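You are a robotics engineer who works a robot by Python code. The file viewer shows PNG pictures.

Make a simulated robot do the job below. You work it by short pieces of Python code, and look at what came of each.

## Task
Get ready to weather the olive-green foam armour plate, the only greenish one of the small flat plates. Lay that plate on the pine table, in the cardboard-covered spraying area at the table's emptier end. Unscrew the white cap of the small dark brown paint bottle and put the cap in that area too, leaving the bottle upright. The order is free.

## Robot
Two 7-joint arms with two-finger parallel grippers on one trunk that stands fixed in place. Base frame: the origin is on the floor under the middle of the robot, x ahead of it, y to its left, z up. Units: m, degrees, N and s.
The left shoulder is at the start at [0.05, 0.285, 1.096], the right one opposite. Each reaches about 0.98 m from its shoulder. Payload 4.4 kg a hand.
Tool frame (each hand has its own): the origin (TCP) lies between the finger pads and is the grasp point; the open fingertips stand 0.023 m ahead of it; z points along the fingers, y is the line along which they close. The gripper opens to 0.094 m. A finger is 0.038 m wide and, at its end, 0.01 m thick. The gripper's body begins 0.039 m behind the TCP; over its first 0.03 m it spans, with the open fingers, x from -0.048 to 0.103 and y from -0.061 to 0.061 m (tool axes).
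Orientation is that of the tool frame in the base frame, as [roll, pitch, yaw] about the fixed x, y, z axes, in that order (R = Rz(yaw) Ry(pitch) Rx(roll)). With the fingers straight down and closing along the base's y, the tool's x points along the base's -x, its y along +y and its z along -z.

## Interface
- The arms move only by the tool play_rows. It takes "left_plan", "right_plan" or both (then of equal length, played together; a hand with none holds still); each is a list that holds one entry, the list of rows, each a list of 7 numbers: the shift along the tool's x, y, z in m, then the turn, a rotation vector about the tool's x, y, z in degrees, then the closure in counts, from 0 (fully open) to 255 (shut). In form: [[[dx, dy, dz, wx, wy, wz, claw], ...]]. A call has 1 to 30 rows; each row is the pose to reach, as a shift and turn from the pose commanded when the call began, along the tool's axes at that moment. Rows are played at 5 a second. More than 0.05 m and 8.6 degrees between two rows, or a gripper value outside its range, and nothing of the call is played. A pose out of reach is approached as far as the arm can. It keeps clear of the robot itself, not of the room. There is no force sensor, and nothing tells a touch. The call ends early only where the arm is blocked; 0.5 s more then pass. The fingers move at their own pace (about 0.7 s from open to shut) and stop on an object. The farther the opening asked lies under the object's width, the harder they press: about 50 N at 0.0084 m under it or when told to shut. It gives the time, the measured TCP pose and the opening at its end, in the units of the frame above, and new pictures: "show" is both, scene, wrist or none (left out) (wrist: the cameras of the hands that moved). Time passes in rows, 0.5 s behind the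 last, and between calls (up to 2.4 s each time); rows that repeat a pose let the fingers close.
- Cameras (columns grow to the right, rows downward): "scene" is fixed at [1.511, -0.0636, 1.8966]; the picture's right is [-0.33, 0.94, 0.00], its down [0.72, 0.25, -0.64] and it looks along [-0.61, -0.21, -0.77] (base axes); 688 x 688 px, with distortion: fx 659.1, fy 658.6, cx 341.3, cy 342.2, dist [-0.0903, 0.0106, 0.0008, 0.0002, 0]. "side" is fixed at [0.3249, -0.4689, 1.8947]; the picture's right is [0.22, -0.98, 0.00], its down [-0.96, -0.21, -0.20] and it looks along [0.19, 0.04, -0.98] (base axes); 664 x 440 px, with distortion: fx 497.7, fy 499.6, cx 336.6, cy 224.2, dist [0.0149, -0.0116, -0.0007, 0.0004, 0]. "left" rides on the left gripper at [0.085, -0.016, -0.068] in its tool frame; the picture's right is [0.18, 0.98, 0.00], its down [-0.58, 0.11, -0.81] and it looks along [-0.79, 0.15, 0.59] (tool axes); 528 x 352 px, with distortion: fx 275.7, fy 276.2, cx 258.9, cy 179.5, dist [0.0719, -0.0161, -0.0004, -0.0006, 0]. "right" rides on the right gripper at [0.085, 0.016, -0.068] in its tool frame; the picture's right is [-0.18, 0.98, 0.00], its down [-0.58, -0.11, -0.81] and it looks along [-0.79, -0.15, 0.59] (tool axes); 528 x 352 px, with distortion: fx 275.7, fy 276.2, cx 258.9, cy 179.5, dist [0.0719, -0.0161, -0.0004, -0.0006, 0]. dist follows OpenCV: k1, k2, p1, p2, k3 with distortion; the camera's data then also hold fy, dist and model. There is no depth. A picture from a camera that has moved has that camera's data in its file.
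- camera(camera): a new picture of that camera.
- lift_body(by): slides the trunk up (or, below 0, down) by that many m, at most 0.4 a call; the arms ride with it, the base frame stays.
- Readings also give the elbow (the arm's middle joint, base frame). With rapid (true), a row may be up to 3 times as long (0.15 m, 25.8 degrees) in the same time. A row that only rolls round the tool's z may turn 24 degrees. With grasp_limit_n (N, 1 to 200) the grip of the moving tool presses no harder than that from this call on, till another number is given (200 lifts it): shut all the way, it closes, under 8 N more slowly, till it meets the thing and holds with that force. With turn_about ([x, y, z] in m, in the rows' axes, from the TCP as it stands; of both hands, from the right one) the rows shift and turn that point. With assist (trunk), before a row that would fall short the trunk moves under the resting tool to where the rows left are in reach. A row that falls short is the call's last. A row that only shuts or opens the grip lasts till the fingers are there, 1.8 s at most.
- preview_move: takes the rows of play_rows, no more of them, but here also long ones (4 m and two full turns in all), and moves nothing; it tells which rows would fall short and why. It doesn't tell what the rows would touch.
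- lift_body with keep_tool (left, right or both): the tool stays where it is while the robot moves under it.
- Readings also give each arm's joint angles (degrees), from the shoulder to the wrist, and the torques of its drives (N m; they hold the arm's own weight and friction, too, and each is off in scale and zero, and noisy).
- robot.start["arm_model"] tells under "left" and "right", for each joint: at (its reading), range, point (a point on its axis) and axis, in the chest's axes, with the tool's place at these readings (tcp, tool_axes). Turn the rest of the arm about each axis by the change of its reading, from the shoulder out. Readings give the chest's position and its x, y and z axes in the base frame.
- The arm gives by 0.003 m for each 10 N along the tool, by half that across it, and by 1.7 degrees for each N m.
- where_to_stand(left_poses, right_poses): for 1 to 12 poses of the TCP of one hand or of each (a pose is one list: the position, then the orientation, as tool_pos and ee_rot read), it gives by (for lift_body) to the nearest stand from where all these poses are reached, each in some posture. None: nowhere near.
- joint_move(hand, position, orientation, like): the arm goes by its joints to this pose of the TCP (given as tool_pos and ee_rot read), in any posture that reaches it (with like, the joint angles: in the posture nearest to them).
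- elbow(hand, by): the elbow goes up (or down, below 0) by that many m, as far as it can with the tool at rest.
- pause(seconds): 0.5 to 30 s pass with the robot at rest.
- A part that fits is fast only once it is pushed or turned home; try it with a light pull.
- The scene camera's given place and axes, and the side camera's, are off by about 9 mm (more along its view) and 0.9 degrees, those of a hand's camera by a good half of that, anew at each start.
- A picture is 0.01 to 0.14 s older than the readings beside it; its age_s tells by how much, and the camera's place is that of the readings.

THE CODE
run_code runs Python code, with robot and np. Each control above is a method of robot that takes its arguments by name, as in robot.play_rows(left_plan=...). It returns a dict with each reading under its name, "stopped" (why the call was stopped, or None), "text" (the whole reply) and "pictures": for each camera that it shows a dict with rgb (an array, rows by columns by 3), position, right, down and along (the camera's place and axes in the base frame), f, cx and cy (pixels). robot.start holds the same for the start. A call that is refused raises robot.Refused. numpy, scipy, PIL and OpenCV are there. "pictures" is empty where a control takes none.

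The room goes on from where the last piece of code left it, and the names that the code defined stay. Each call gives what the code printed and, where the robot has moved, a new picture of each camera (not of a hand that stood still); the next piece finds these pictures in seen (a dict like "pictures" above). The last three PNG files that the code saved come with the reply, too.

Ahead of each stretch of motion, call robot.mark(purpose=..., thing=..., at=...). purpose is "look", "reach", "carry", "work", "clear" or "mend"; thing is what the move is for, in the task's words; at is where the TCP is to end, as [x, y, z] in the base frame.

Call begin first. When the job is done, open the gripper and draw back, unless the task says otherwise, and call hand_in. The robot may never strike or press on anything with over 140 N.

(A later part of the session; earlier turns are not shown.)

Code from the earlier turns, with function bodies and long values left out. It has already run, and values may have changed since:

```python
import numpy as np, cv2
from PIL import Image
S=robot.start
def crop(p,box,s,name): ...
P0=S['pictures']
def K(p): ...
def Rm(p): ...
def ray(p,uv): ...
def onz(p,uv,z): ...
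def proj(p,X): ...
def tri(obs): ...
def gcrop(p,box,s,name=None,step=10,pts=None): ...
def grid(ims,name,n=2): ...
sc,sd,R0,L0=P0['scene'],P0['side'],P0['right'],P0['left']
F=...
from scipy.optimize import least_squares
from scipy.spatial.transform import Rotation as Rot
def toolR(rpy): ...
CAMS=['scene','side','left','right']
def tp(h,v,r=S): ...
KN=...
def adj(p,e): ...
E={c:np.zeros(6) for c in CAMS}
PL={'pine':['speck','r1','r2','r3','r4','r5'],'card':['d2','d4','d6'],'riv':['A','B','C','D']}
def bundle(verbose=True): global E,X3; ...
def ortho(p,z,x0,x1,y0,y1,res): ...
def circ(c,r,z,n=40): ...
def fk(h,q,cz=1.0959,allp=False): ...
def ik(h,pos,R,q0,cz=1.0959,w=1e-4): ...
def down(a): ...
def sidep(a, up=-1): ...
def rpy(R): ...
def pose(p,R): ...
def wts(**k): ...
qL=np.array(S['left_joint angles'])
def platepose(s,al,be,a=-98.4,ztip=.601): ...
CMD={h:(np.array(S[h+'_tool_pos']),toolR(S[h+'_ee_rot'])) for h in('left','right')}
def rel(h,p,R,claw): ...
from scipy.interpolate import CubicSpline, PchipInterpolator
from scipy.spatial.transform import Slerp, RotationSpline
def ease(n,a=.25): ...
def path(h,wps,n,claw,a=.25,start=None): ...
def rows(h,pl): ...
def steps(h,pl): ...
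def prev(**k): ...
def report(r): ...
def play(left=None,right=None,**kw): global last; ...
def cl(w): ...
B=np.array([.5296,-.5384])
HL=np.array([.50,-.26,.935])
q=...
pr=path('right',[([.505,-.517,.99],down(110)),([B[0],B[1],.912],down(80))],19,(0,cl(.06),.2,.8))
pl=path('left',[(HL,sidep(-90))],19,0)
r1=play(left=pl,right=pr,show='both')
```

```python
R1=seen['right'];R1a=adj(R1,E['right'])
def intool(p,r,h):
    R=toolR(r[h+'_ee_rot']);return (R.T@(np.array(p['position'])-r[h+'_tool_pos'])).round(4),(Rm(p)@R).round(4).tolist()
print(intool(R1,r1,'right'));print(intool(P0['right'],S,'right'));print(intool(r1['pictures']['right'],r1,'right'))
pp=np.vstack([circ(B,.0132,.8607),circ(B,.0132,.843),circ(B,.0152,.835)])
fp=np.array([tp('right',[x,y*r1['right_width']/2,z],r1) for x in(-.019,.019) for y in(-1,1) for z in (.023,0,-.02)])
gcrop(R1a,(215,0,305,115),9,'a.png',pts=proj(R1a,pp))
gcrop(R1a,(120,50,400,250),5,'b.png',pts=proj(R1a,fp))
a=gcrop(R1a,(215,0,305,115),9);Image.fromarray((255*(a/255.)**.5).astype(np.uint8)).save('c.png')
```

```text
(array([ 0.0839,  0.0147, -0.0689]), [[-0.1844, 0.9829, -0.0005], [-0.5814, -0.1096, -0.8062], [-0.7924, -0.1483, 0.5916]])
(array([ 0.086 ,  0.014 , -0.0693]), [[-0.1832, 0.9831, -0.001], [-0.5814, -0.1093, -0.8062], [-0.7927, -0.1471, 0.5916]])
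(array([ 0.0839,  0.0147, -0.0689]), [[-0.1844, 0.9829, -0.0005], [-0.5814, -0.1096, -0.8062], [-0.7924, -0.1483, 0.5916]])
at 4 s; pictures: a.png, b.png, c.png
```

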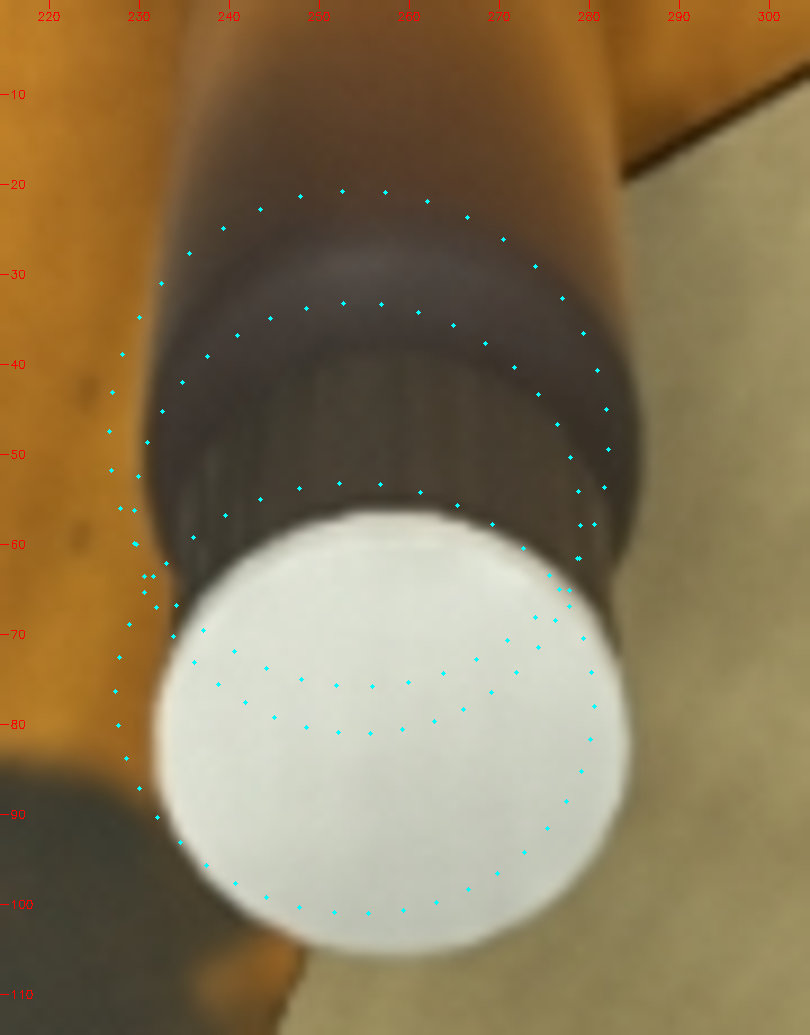

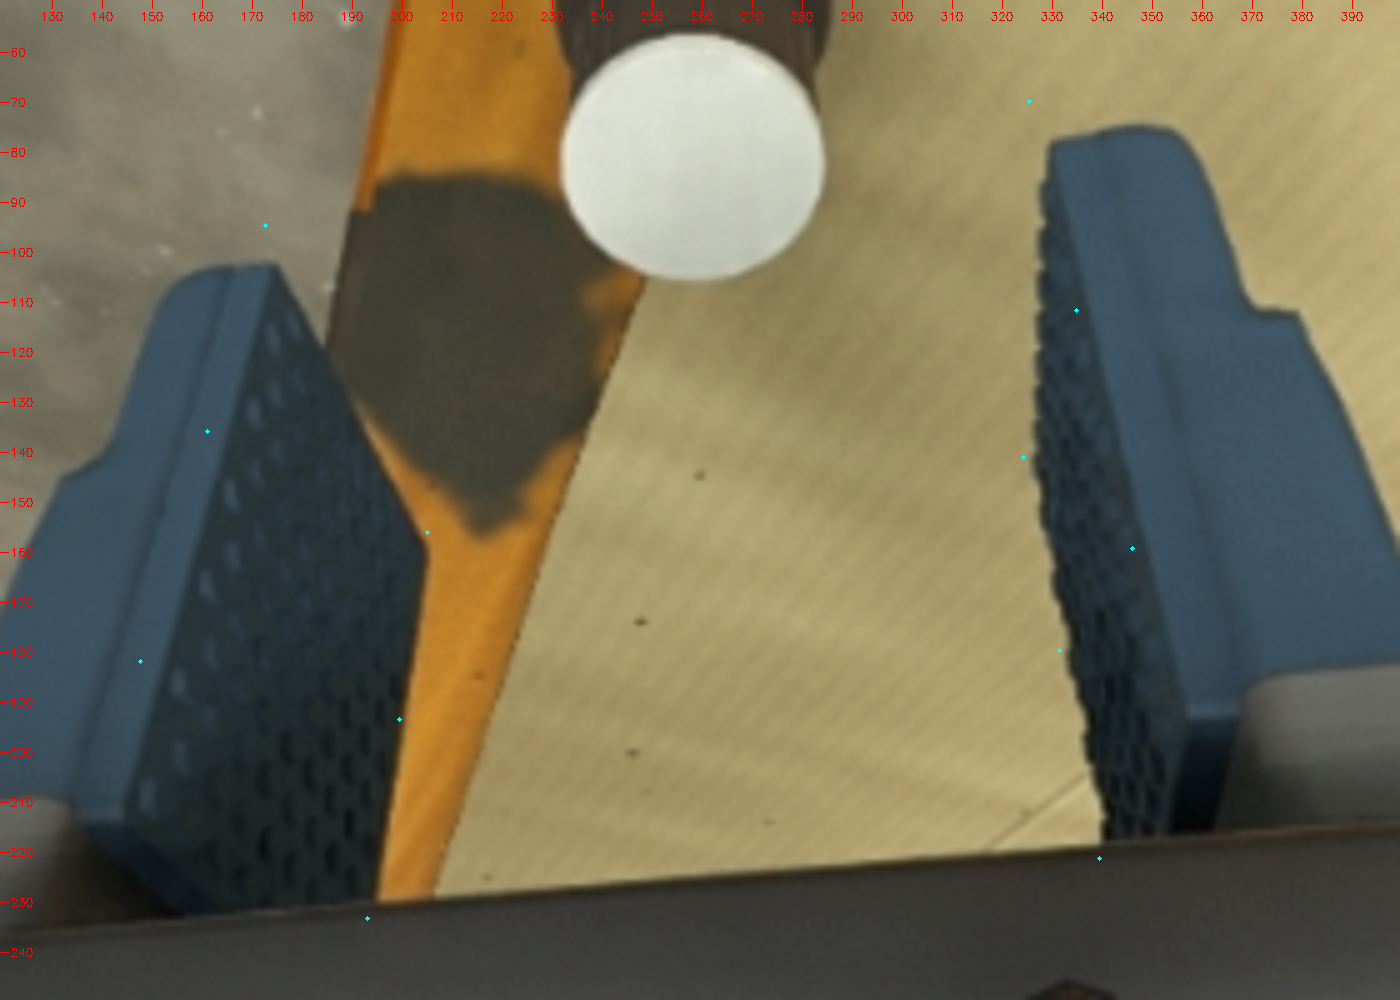

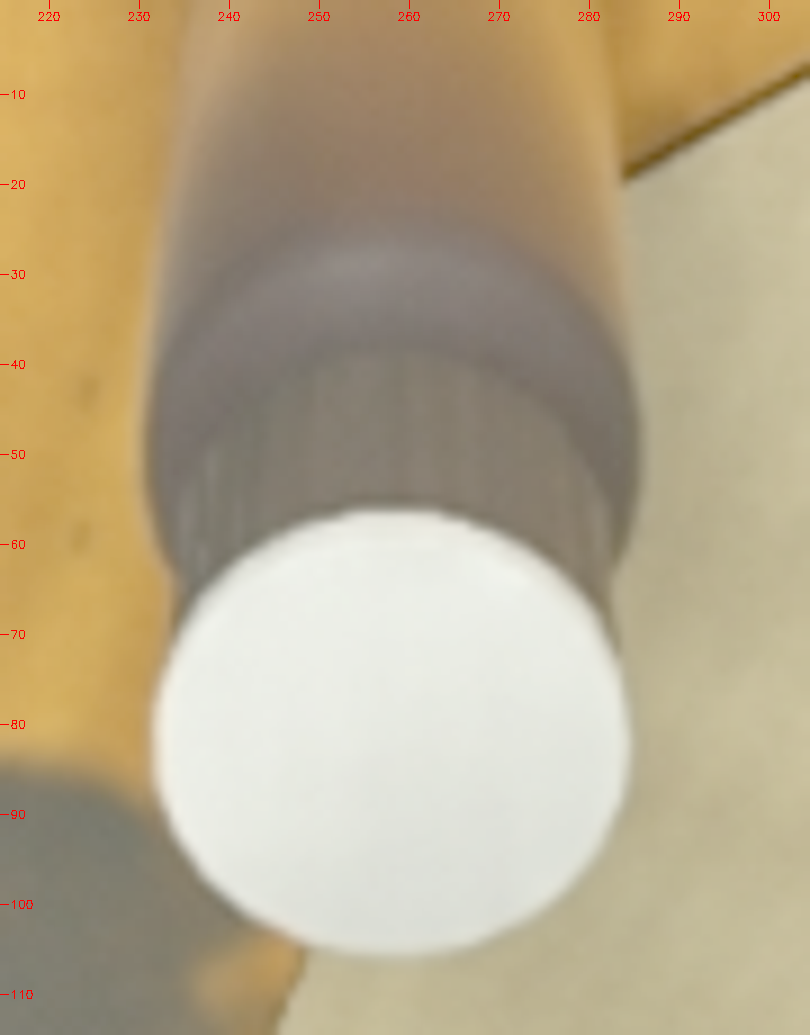

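```python
L1=seen['left']
def gam(a,g=.6): return (255*(a/255.)**g).astype(np.uint8)
grid([gam(gcrop(R0,(105,95,190,185),7)),gam(gcrop(R0,(350,55,435,145),7)),gam(gcrop(R1,(140,90,225,180),7)),gam(gcrop(R1,(300,65,385,155),7))],'a.png')
grid([gam(gcrop(L1,(95,75,180,165),7)),gam(gcrop(L1,(335,110,420,200),7)),gam(gcrop(L0,(95,75,180,165),7)),gam(gcrop(L0,(335,110,420,200),7))],'b.png')
print(intool(L1,r1,'left'));print(intool(L0,S,'left'))
print(fk('right',r1['right_joint angles'],1.0978)[0],fk('left',r1['left_joint angles'],1.0978)[0])
```

```text
(array([ 0.0864, -0.0163, -0.0685]), [[0.1834, 0.9831, -0.001], [-0.5814, 0.1076, -0.8064], [-0.7927, 0.1485, 0.5914]])
(array([ 0.087 , -0.0165, -0.0656]), [[0.1844, 0.9829, -0.0002], [-0.5819, 0.109, -0.806], [-0.7921, 0.1487, 0.592]])
[ 0.52971106 -0.54029414  0.91133796] [ 0.49886612 -0.2613613   0.93174579]
at 4 s; pictures: a.png, b.png
```

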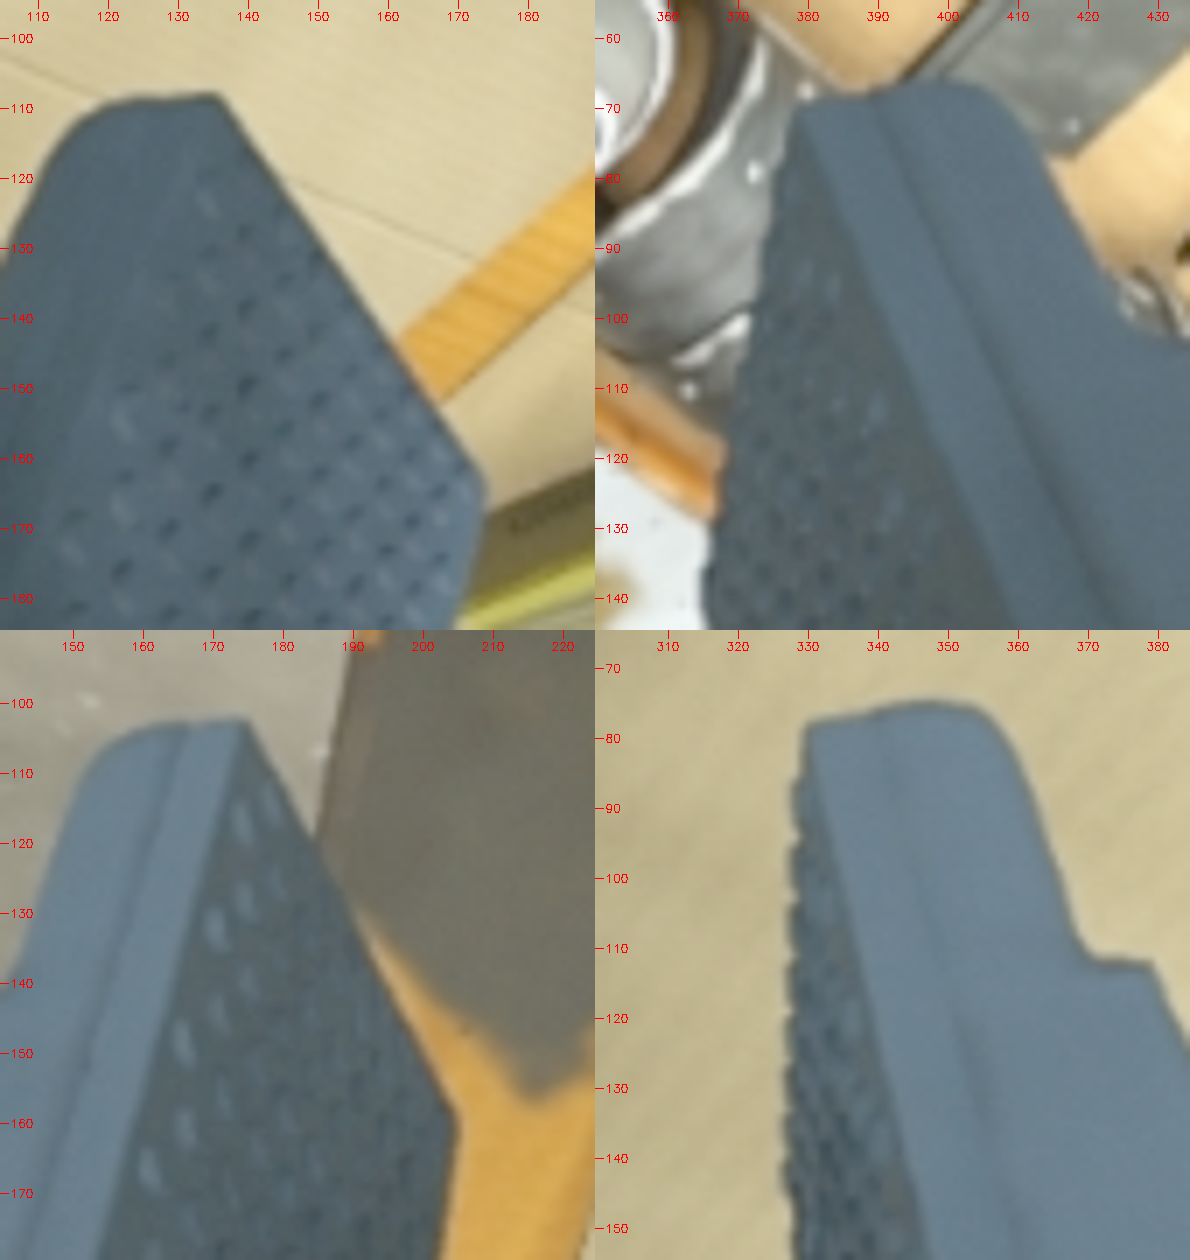

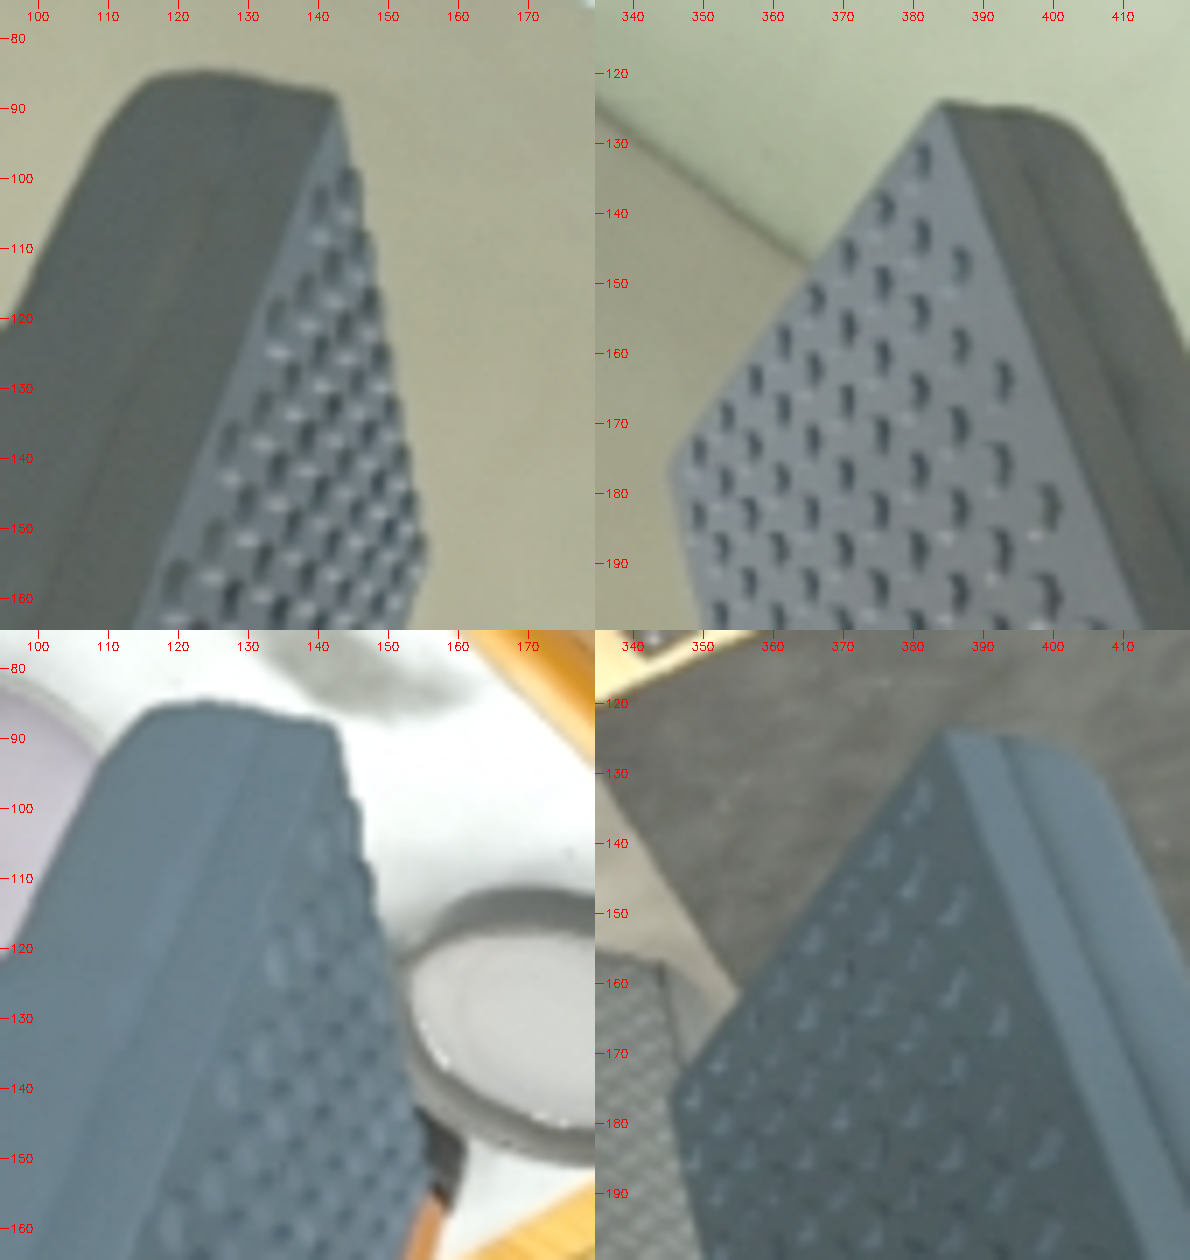

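```python
NOM={'right':dict(R0,position=np.array([.085,.016,-.068])),'left':dict(L0,position=np.array([.085,-.016,-.068]))}
def orth(M):
    U,_,V=np.linalg.svd(np.array(M));return U@V
NOM['right']['right'],NOM['right']['down'],NOM['right']['along']=orth([[-.1838,.983,0],[-.5814,-.1090,-.8062],[-.7925,-.1481,.5916]])
NOM['left']['right'],NOM['left']['down'],NOM['left']['along']=orth([[.1838,.983,0],[-.5814,.1090,-.8062],[-.7925,.1481,.5916]])
PAD=[('right',.094,1,-1,(135.7,107.6)),('right',.094,-1,-1,(174.6,163.5)),('right',.094,1,1,(378.3,69)),('right',.094,-1,1,(364.7,138)),
('right',.0603,1,-1,(174.8,102.2)),('right',.0603,-1,-1,(205.6,159.3)),('right',.0603,1,1,(329.6,77.7)),('right',.0603,-1,1,(326.6,142)),
('left',.094,1,-1,(142.6,87.8)),('left',.094,-1,-1,(155.6,154.5)),('left',.094,1,1,(384,123.6)),('left',.094,-1,1,(344.6,175.8))]
def hcam(h,pos,R,e=None):
    c=adj(NOM[h],E[h] if e is None else e);q=dict(c)
    q['position']=np.array(pos)+R@c['position'];q['right'],q['down'],q['along']=Rm(c)@R.T;return q
def tpose(h,pic,r):  # tool pose from the mean of the reading and of the picture's data
    R1_=toolR(r[h+'_ee_rot']);R2=orth(Rm(pic)).T@Rm(NOM[h]);R=orth(R1_+R2)
    return (np.array(r[h+'_tool_pos'])+np.array(pic['position'])-R@NOM[h]['position'])/2,R
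VIEW={'scene':('scene',sc,None),'side':('side',sd,None),'R0':('right',R0,tpose('right',R0,S)),'L0':('left',L0,tpose('left',L0,S)),'R1':('right',R1,tpose('right',R1,r1))}
OB=[(k,{'right':'R0','left':'L0'}.get(c,c),uv) for k,v in F.items() for c,uv in v.items()]
OB+=[('cap','R1',(258.1,80.6))]
G=np.array([.018,0,.0225]);DV={}
def view(vn,e=None,dv=None):
    c,p,t=VIEW[vn];e=(E if e is None else e)[c]
    if t is None: return adj(p,e)
    d=(DV if dv is None else dv).get(vn,np.zeros(6))
    q=hcam(c,t[0]+d[:3],Rot.from_rotvec(d[3:]).as_matrix()@t[1],e);q['rgb']=p['rgb'];return q
def bundle2(show=()):
    global E,X3,G,DV
    names=sorted({o[0] for o in OB});hv=[k for k in VIEW if VIEW[k][2] is not None];n0=27+6*len(hv)
    x0=np.concatenate([np.concatenate([E[c] for c in CAMS]),G,np.zeros(6*len(hv))]+[tri([(view(vn),uv) for k,vn,uv in OB if k==n])[0] for n in names])
    def un(x): return {c:x[6*i:6*i+6] for i,c in enumerate(CAMS)},x[24:27],{k:x[27+6*i:33+6*i] for i,k in enumerate(hv)},{n:x[n0+3*i:n0+3+3*i] for i,n in enumerate(names)}
    def res(x):
        e,g,dv,X=un(x);V={k:view(k,e,dv) for k in VIEW};r=[]
        for k,vn,uv in OB: r+=list((proj(V[vn],X[k])[0]-uv)/.4)
        for h,w,sx,sy,uv in PAD: r+=list((proj(adj(NOM[h],e[h]),[sx*g[0],sy*(w/2+g[1]),g[2]])[0]-uv)/(.7 if sx>0 else 1.5))
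        for c,p,Xk,uv,s in KN: r+=list((proj(V[c],Xk)[0]-uv)/s)
        for c in CAMS:
            s=1 if c in('scene','side') else .55
            r+=list(e[c][:3]/(np.array([.005,.005,.008])*s))+list(e[c][3:]/(np.radians(.55)*s))
        r+=[(g[0]-.018)/.002,g[1]/.001,(g[2]-.0227)/.0005]
        for k in hv: r+=list(dv[k][:3]/.0007)+list(dv[k][3:]/np.radians(.1))
        for g_,l in PL.items():
            z=np.array([X[n][2] for n in l]);r+=list((z-z.mean())/.0005)
        return np.array(r)
    o=least_squares(res,x0,x_scale=.01,loss='soft_l1',f_scale=2);E,G,DV,X3=un(o.x)
    sg=np.sqrt(np.diag(np.linalg.inv(o.jac.T@o.jac)));r=res(o.x)
    for c in CAMS: print(c,np.round(E[c][:3]*1000,1),np.round(np.degrees(E[c][3:]),2))
    print('G',G.round(4),{k:(d[:3]*1000).round(1).tolist() for k,d in DV.items()})
    for i,n in enumerate(names):
        if n in show: print(n,np.round(X3[n],4),np.round(sg[n0+3*i:n0+3+3*i]*1000,1),[(vn,round(float(np.hypot(*r[2*j:2*j+2]))*.4,1)) for j,(k,vn,uv) in enumerate(OB) if k==n])
    print('pad',np.round(r[2*len(OB):2*len(OB)+2*len(PAD)],1));print('known',np.round(r[2*len(OB)+2*len(PAD):][:2*len(KN)],1))
bundle2(('cap','speck','A','C','knot','d2','r1'))
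c=view('R1');bc=X3['cap']
pp=np.vstack([circ(bc,.0131,bc[2]),circ(bc,.0131,bc[2]-.017),circ(bc,.0152,bc[2]-.024)])
gcrop(c,(215,0,305,115),9,'a.png',pts=proj(c,pp))
```

```text
scene [-1.9  2.7  2.5] [-0.13  0.39  0.02]
side [ 3.9  1.7 -3.2] [-0.01 -0.12 -0.06]
left [-1.5 -4.6  0.3] [ 0.19  0.01 -0.19]
right [0.3 1.9 0.3] [ 0.23 -0.08  0.09]
G [0.0181 0.0006 0.0225] {'R0': [0.0, 0.4, 0.1], 'L0': [0.0, 0.0, 0.1], 'R1': [-0.1, -0.1, 0.1]}
A [0.8438 0.0222 0.6077] [1.8 1.7 2.8] [('side', 0.0), ('scene', 0.2), ('L0', 0.2), ('R0', 0.2)]
C [ 0.7885 -0.0356  0.6075] [1.7 1.5 2.8] [('side', 0.3), ('scene', 0.2), ('L0', 0.1), ('R0', 0.1)]
cap [ 0.5298 -0.539   0.86  ] [0.7 1.  1.6] [('side', 0.1), ('scene', 0.1), ('R0', 0.1), ('R1', 0.0)]
d2 [ 0.5767 -0.906   0.7773] [1.5 2.2 2.5] [('scene', 0.1), ('side', 0.1)]
knot [ 0.7911 -0.0679  0.5991] [1.7 1.5 2.9] [('side', 0.3), ('L0', 0.0), ('R0', 0.2), ('scene', 0.0)]
r1 [ 0.5343 -0.5084  0.775 ] [1.  1.1 2. ] [('scene', 0.1), ('side', 0.1), ('R0', 0.0)]
speck [ 0.5188 -0.5709  0.7748] [1.  1.2 2. ] [('side', 0.1), ('scene', 0.2), ('R0', 0.1)]
pad [ 0.2 -0.  -0.4 -0.5 -0.5  0.1  0.1  0.8 -0.  -0.3 -0.2 -0.1  0.1 -0.3
  0.7  1.3  0.1  0.1 -0.4 -0.6 -0.2  0.   0.6 -0.2]
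known [ 0.6 -0.3 -0.2 -0.2  0.2 -0.4 -0.3 -0.2 -0.8 -1. ]
at 4 s; pictures: a.png
```

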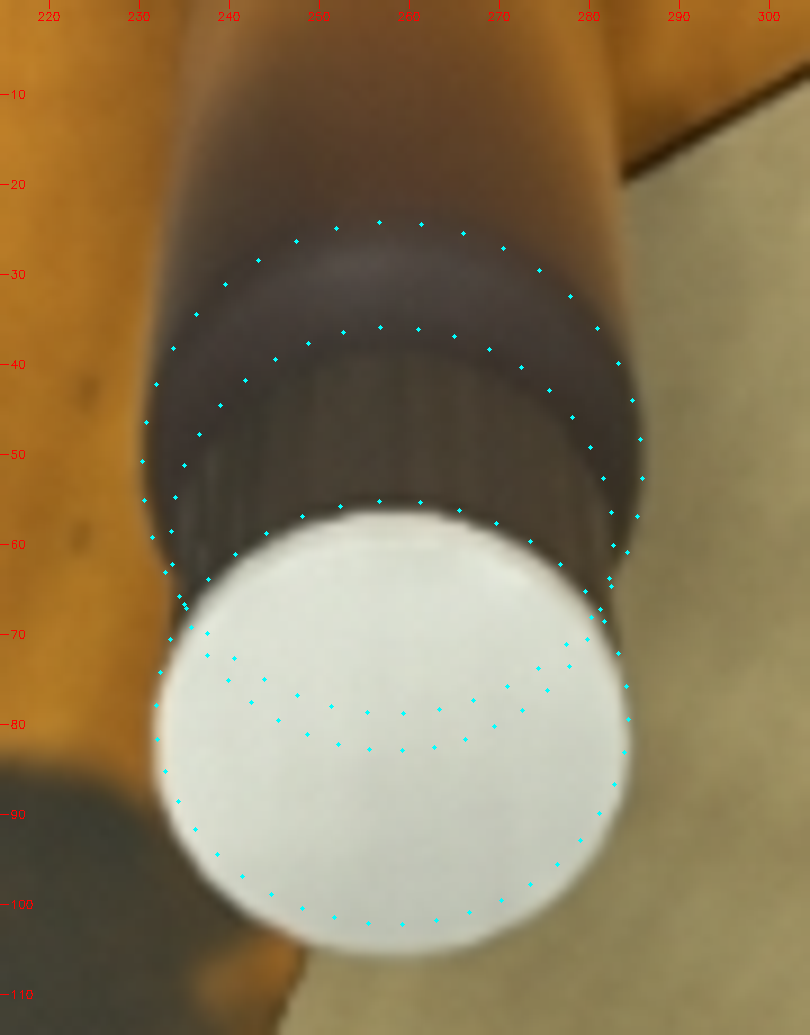

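```python
pg=np.array([B[0],B[1],.869])
pr=path('right',[(pg,down(80))],5,(cl(.06),cl(.045),0,1),a=.45)
pr+=[(pg,down(80),cl(.045)),(pg,down(80),255)]
robot.mark(purpose='reach',thing='white cap of the small dark brown paint bottle',at=pg.tolist())
r2=play(right=pr,grasp_limit_n=50,show='both')
R2=seen['right'] if False else r2['pictures']['right']
crop(R2,(150,30,380,230),4,'a.png');crop(r2['pictures']['scene'],(250,215,340,315),8,'b.png')
```

```text
left [ 0.4989 -0.2613  0.9333] err mm [-1.1 -1.3 -1.7] deg [0.2 0.5 0.1] w 0.0941 q [73.6, 4.2, -94.4, 89.0, -140.3, -6.6, -145.7] tq [20.29, -3.09, 13.44, 4.76, 0.16, -0.25, -0.12] elb [0.4502, 0.2955, 0.9776]
right [ 0.5293 -0.5392  0.8686] err mm [-0.3 -0.8 -0.4] deg [-0.  -0.1 -0.1] w 0.0245 q [73.1, 76.9, -79.5, 102.1, 85.0, -84.8, 125.2] tq [15.96, 5.8, 10.52, 1.21, 0.09, 0.01, 0.01] elb [0.1583, -0.6907, 1.067]
stopped None t 6.3 chest [-0.0001, 0.001, 1.0978]
at 6 s; pictures: scene, right, side, a.png, b.png
```

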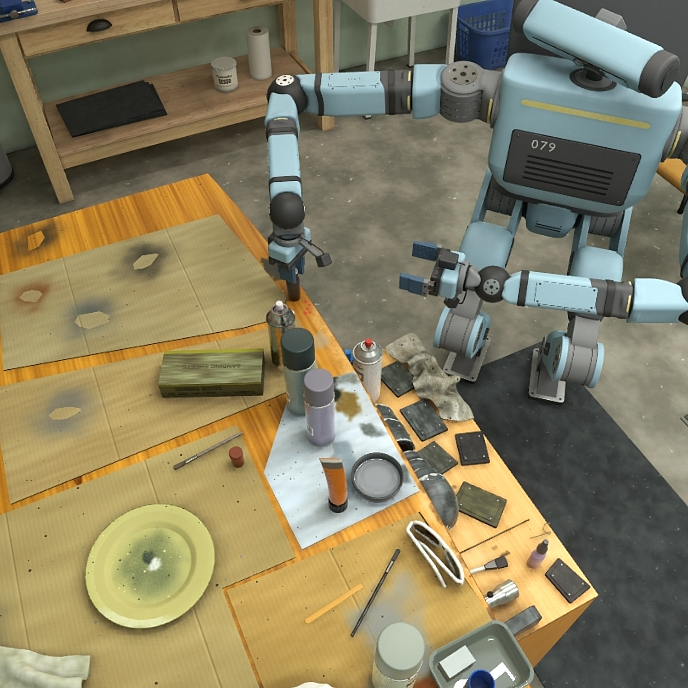

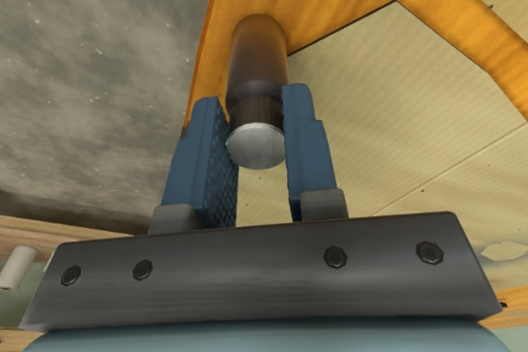

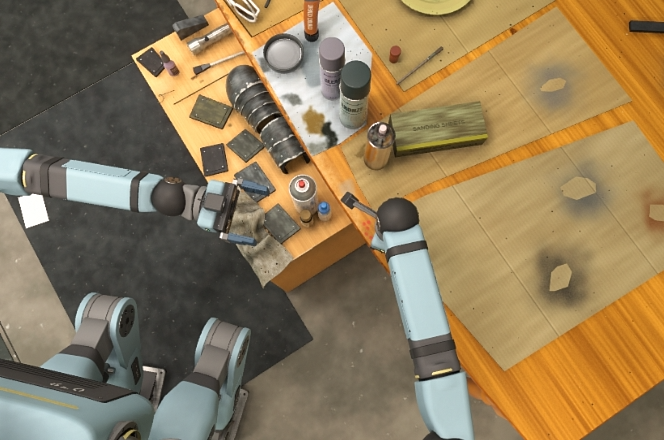

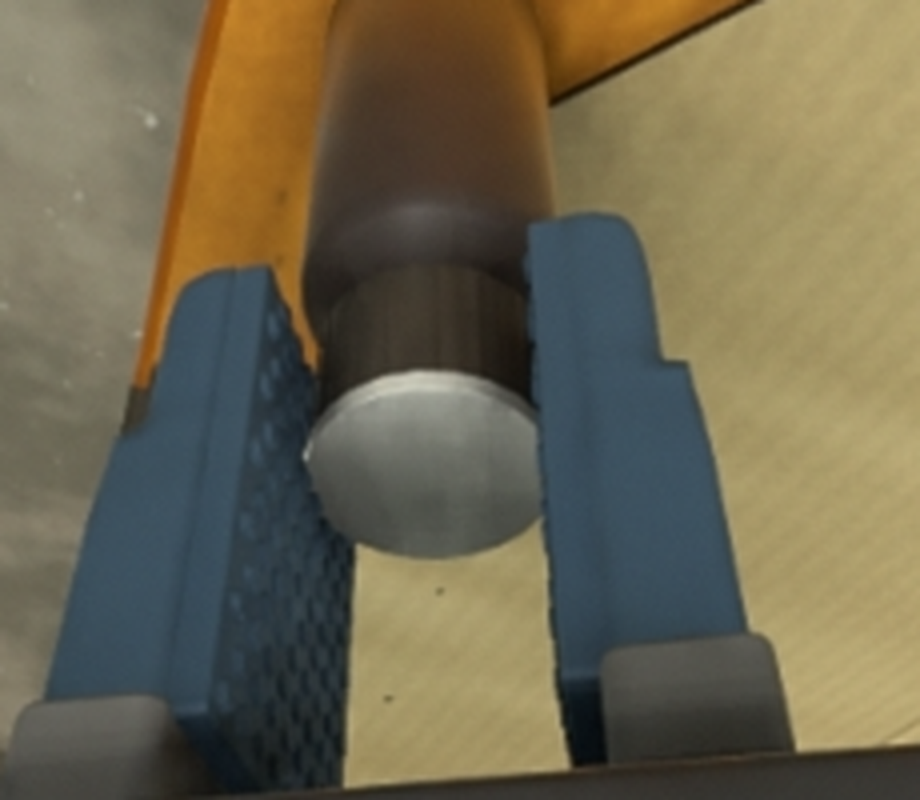

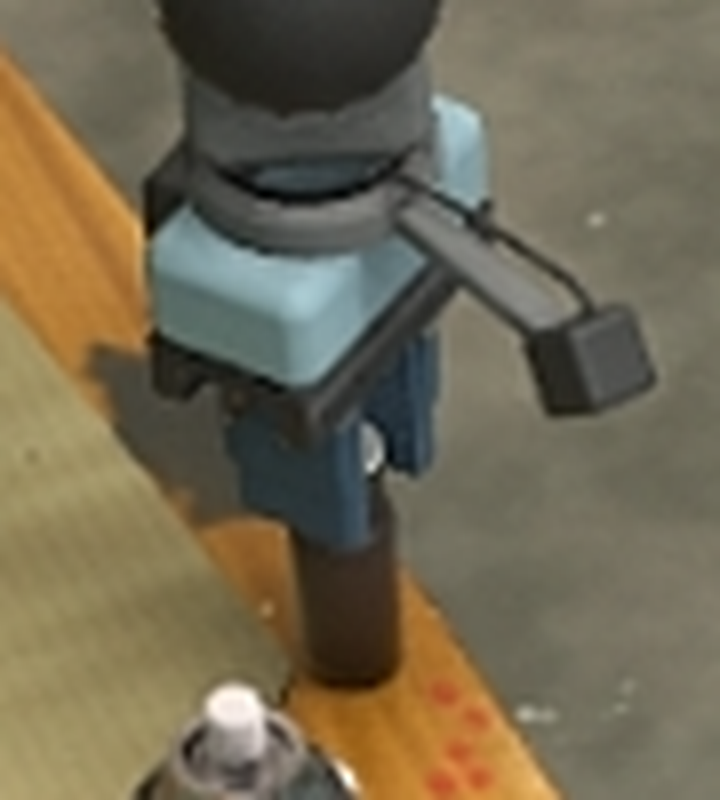

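```python
cr=adj(NOM['right'],E['right']);cr['rgb']=R2['rgb']
def tc(x,y,r,z): return circ([x,y],r,z,30)
pp=np.vstack([tc(-.0005,0,.0131,.008),tc(-.0005,0,.0131,.0255),tc(-.0005,0,.0152,.0936)])
gcrop(cr,(200,0,320,185),6,'a.png',pts=proj(cr,pp))
HR=np.array([.4997,-.2604,1.0105])
pr=path('right',[([B[0],B[1],.905],down(80)),([.512,-.47,.985],down(80)),([HR[0],-.35,HR[2]],down(80)),(HR,down(80))],16,255,a=.3)
prev(right=pr)
```

```text
{'right': (np.float64(0.0319), np.float64(0.0))} every row is in reach
at 6 s; pictures: scene, side, a.png
```

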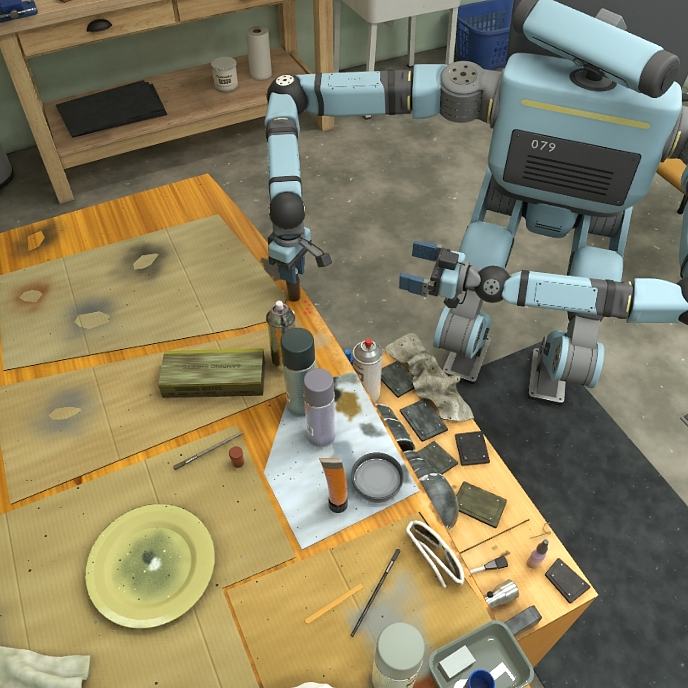

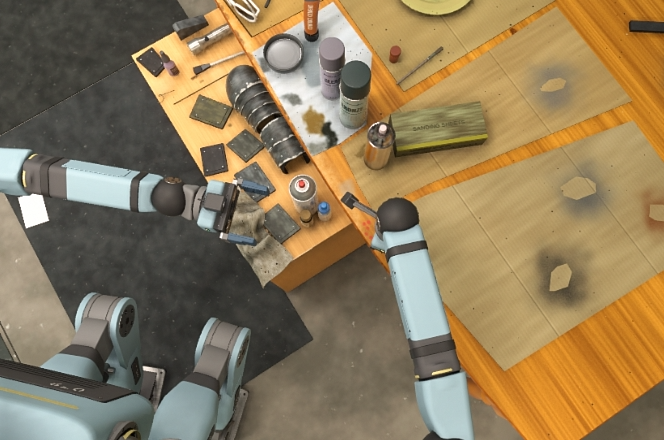

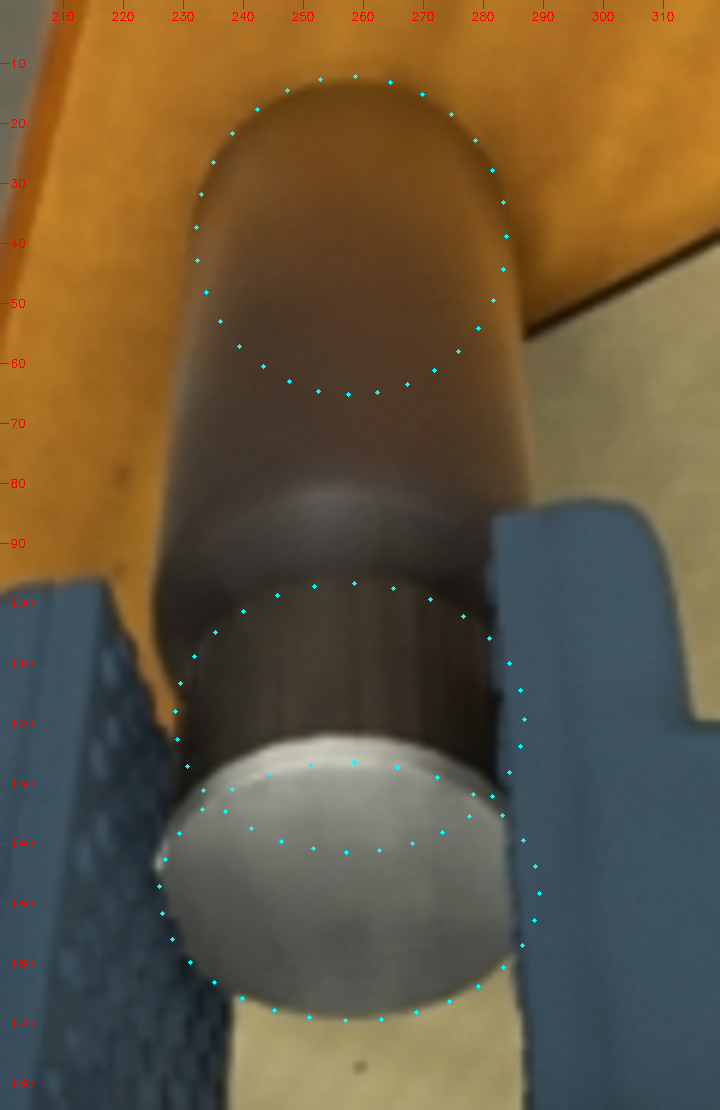

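```python
robot.mark(purpose='carry',thing='small dark brown paint bottle',at=HR.tolist())
r3=play(right=pr,show='both')
L3=robot.camera(camera='left')['pictures']['left'];R3=r3['pictures']['right']
clf=adj(NOM['left'],E['left']);clf['rgb']=L3['rgb']
def vc(y,z,r,x):
    t=np.linspace(0,2*np.pi,30,endpoint=False);return np.stack([np.full(30,x),y+r*np.cos(t),z+r*np.sin(t)],1)
pp=np.vstack([vc(0,0,.0152,.016),vc(0,0,.0152,-.044)])
gcrop(clf,(180,60,350,250),5,'a.png',pts=proj(clf,pp))
Image.fromarray(L3['rgb']).save('b.png')
```

```text
left [ 0.4986 -0.2611  0.9337] err mm [-1.4 -1.1 -1.3] deg [ 0.4 -0.2 -0. ] w 0.0941 q [72.9, 4.2, -94.5, 88.6, -141.6, -6.9, -145.7] tq [21.72, -3.57, 12.91, 5.75, 0.11, -0.33, -0.03] elb [0.4521, 0.2976, 0.9822]
right [ 0.4999 -0.2613  1.0107] err mm [ 0.2 -0.9  0.2] deg [-0.1 -0.1 -0.1] w 0.0 q [86.7, 53.1, -76.0, 118.3, 93.6, -101.0, 165.4] tq [20.04, 1.06, 9.64, -0.42, 0.01, 0.15, -0.06] elb [0.3181, -0.61, 1.0962]
stopped None t 9.8 chest [-0.0002, 0.0004, 1.1058]
at 10 s; pictures: scene, right, left, side, a.png, b.png
```

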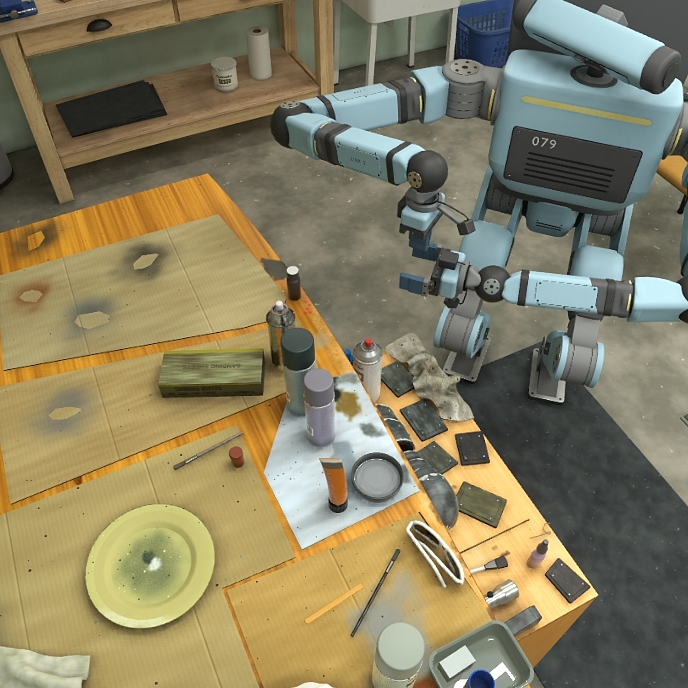

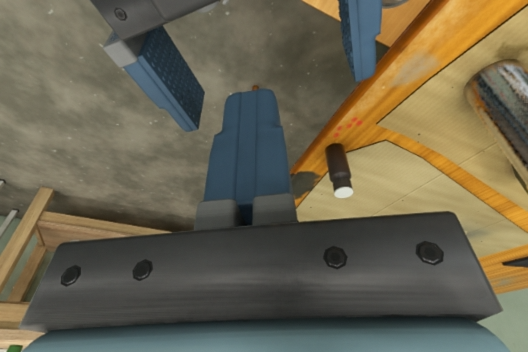

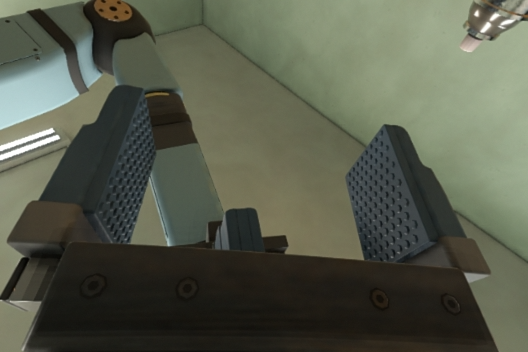

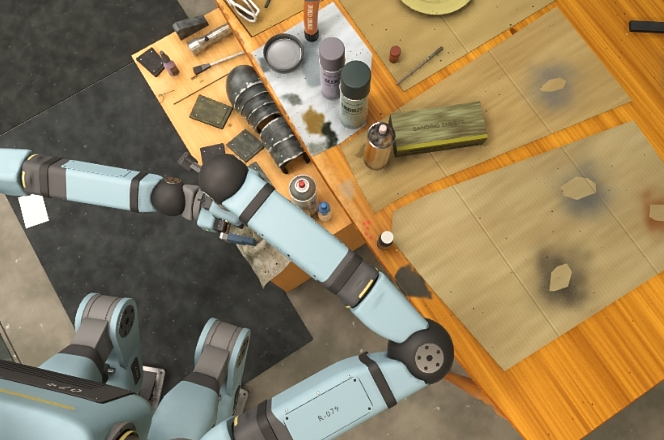

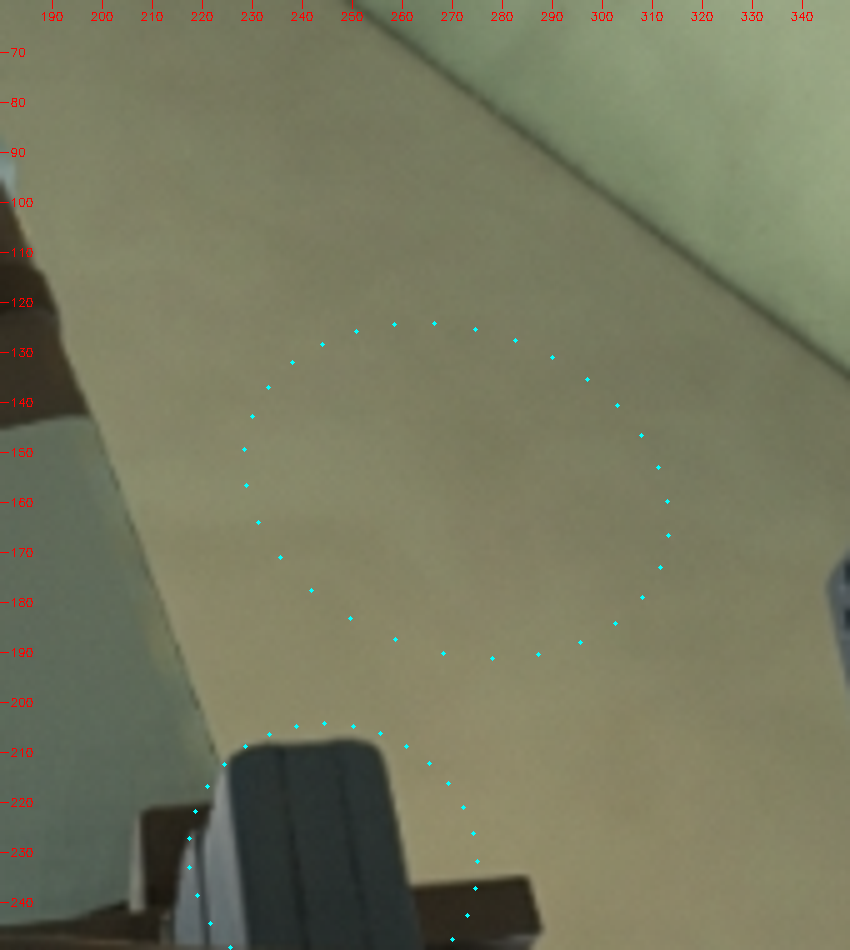

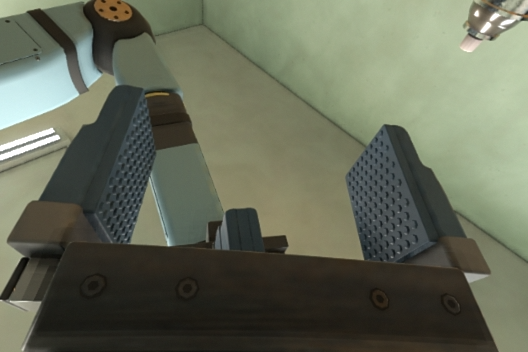

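```python
print(r3['text'])
P3=r3['pictures']
pp=np.vstack([circ(B,.0131,.8607,20)])
grid([gcrop(sc,(268,255,318,310),10,pts=proj(view('scene'),pp)),gcrop(P3['scene'],(268,255,318,310),10,pts=proj(view('scene'),pp)),gcrop(sd,(361,215,411,270),10,pts=proj(view('side'),pp)),gcrop(P3['side'],(361,215,411,270),10,pts=proj(view('side'),pp))],'a.png',2)
gcrop(R3,(300,110,390,210),9,'b.png')
```

```text
t: 9.8
left_tool_pos: [0.4986, -0.2611, 0.9337]
left_ee_rot: [157.4, 89.6, 67.4]
left_width: 0.0941
left_joint angles: [72.9, 4.2, -94.5, 88.6, -141.6, -6.9, -145.7]
left_joint torques: [21.72, -3.57, 12.91, 5.75, 0.11, -0.33, -0.03]
left_elbow: [0.4521, 0.2976, 0.9822]
right_tool_pos: [0.4999, -0.2613, 1.0107]
right_ee_rot: [179.9, 0.1, 79.9]
right_width: 0.0
right_joint angles: [86.7, 53.1, -76.0, 118.3, 93.6, -101.0, 165.4]
right_joint torques: [20.04, 1.06, 9.64, -0.42, 0.01, 0.15, -0.06]
right_elbow: [0.3181, -0.61, 1.0962]
right joints allow a turn about the tool's z of: [0.0, -330.0]
trunk travel left (down, up): [-0.175, 0.388]
chest position: [-0.0002, 0.0004, 1.1058]
chest axes: [[1.0, 0.0, 0.0001], [0.0, 1.0, -0.0002], [-0.0001, 0.0002, 1.0]]
Traceback (most recent call last):
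  File "code18", line 5, in <module>
    grid([gcrop(sc,(268,255,318,310),10,pts=proj(view('scene'),pp)),gcrop(P3['scene'],(268,255,318,310),10,pts=proj(view('scene'),pp)),gcrop(sd,(361,215,411,270),10,pts=proj(view('side'),pp)),gcrop(P3['side'],(361,215,411,270),10,pts=proj(view('side'),pp))],'a.png',2)
                                                                                                                                                                                                      ~~^^^^^^^^
KeyError: 'side'
at 10 s; pictures: none, as the robot has not moved
```

```python
sd3=robot.camera(camera='side')['pictures']['side']
grid([gcrop(sc,(268,255,318,310),10,pts=proj(view('scene'),pp)),gcrop(P3['scene'],(268,255,318,310),10,pts=proj(view('scene'),pp)),gcrop(sd,(361,215,411,270),10,pts=proj(view('side'),pp)),gcrop(sd3,(361,215,411,270),10,pts=proj(view('side'),pp))],'a.png',2)
gcrop(R3,(300,110,390,210),9,'b.png')
print(r2['text'])
Image.fromarray(gam(gcrop(R2,(200,60,320,185),8),.5)).save('c.png')
```

```text
t: 6.3
left_tool_pos: [0.4989, -0.2613, 0.9333]
left_ee_rot: [-112.4, 89.5, 157.7]
left_width: 0.0941
left_joint angles: [73.6, 4.2, -94.4, 89.0, -140.3, -6.6, -145.7]
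left_joint torques: [20.29, -3.09, 13.44, 4.76, 0.16, -0.25, -0.12]
left_elbow: [0.4502, 0.2955, 0.9776]
right_tool_pos: [0.5293, -0.5392, 0.8686]
right_ee_rot: [179.9, 0.0, 79.9]
right_width: 0.0245
right_joint angles: [73.1, 76.9, -79.5, 102.1, 85.0, -84.8, 125.2]
right_joint torques: [15.96, 5.8, 10.52, 1.21, 0.09, 0.01, 0.01]
right_elbow: [0.1583, -0.6907, 1.067]
right joints allow a turn about the tool's z of: [40.0, -290.0]
trunk travel left (down, up): [-0.175, 0.388]
chest position: [-0.0001, 0.001, 1.0978]
chest axes: [[1.0, 0.0, 0.0], [0.0, 1.0, 0.0], [0.0, 0.0, 1.0]]
at 10 s; pictures: a.png, b.png, c.png
```

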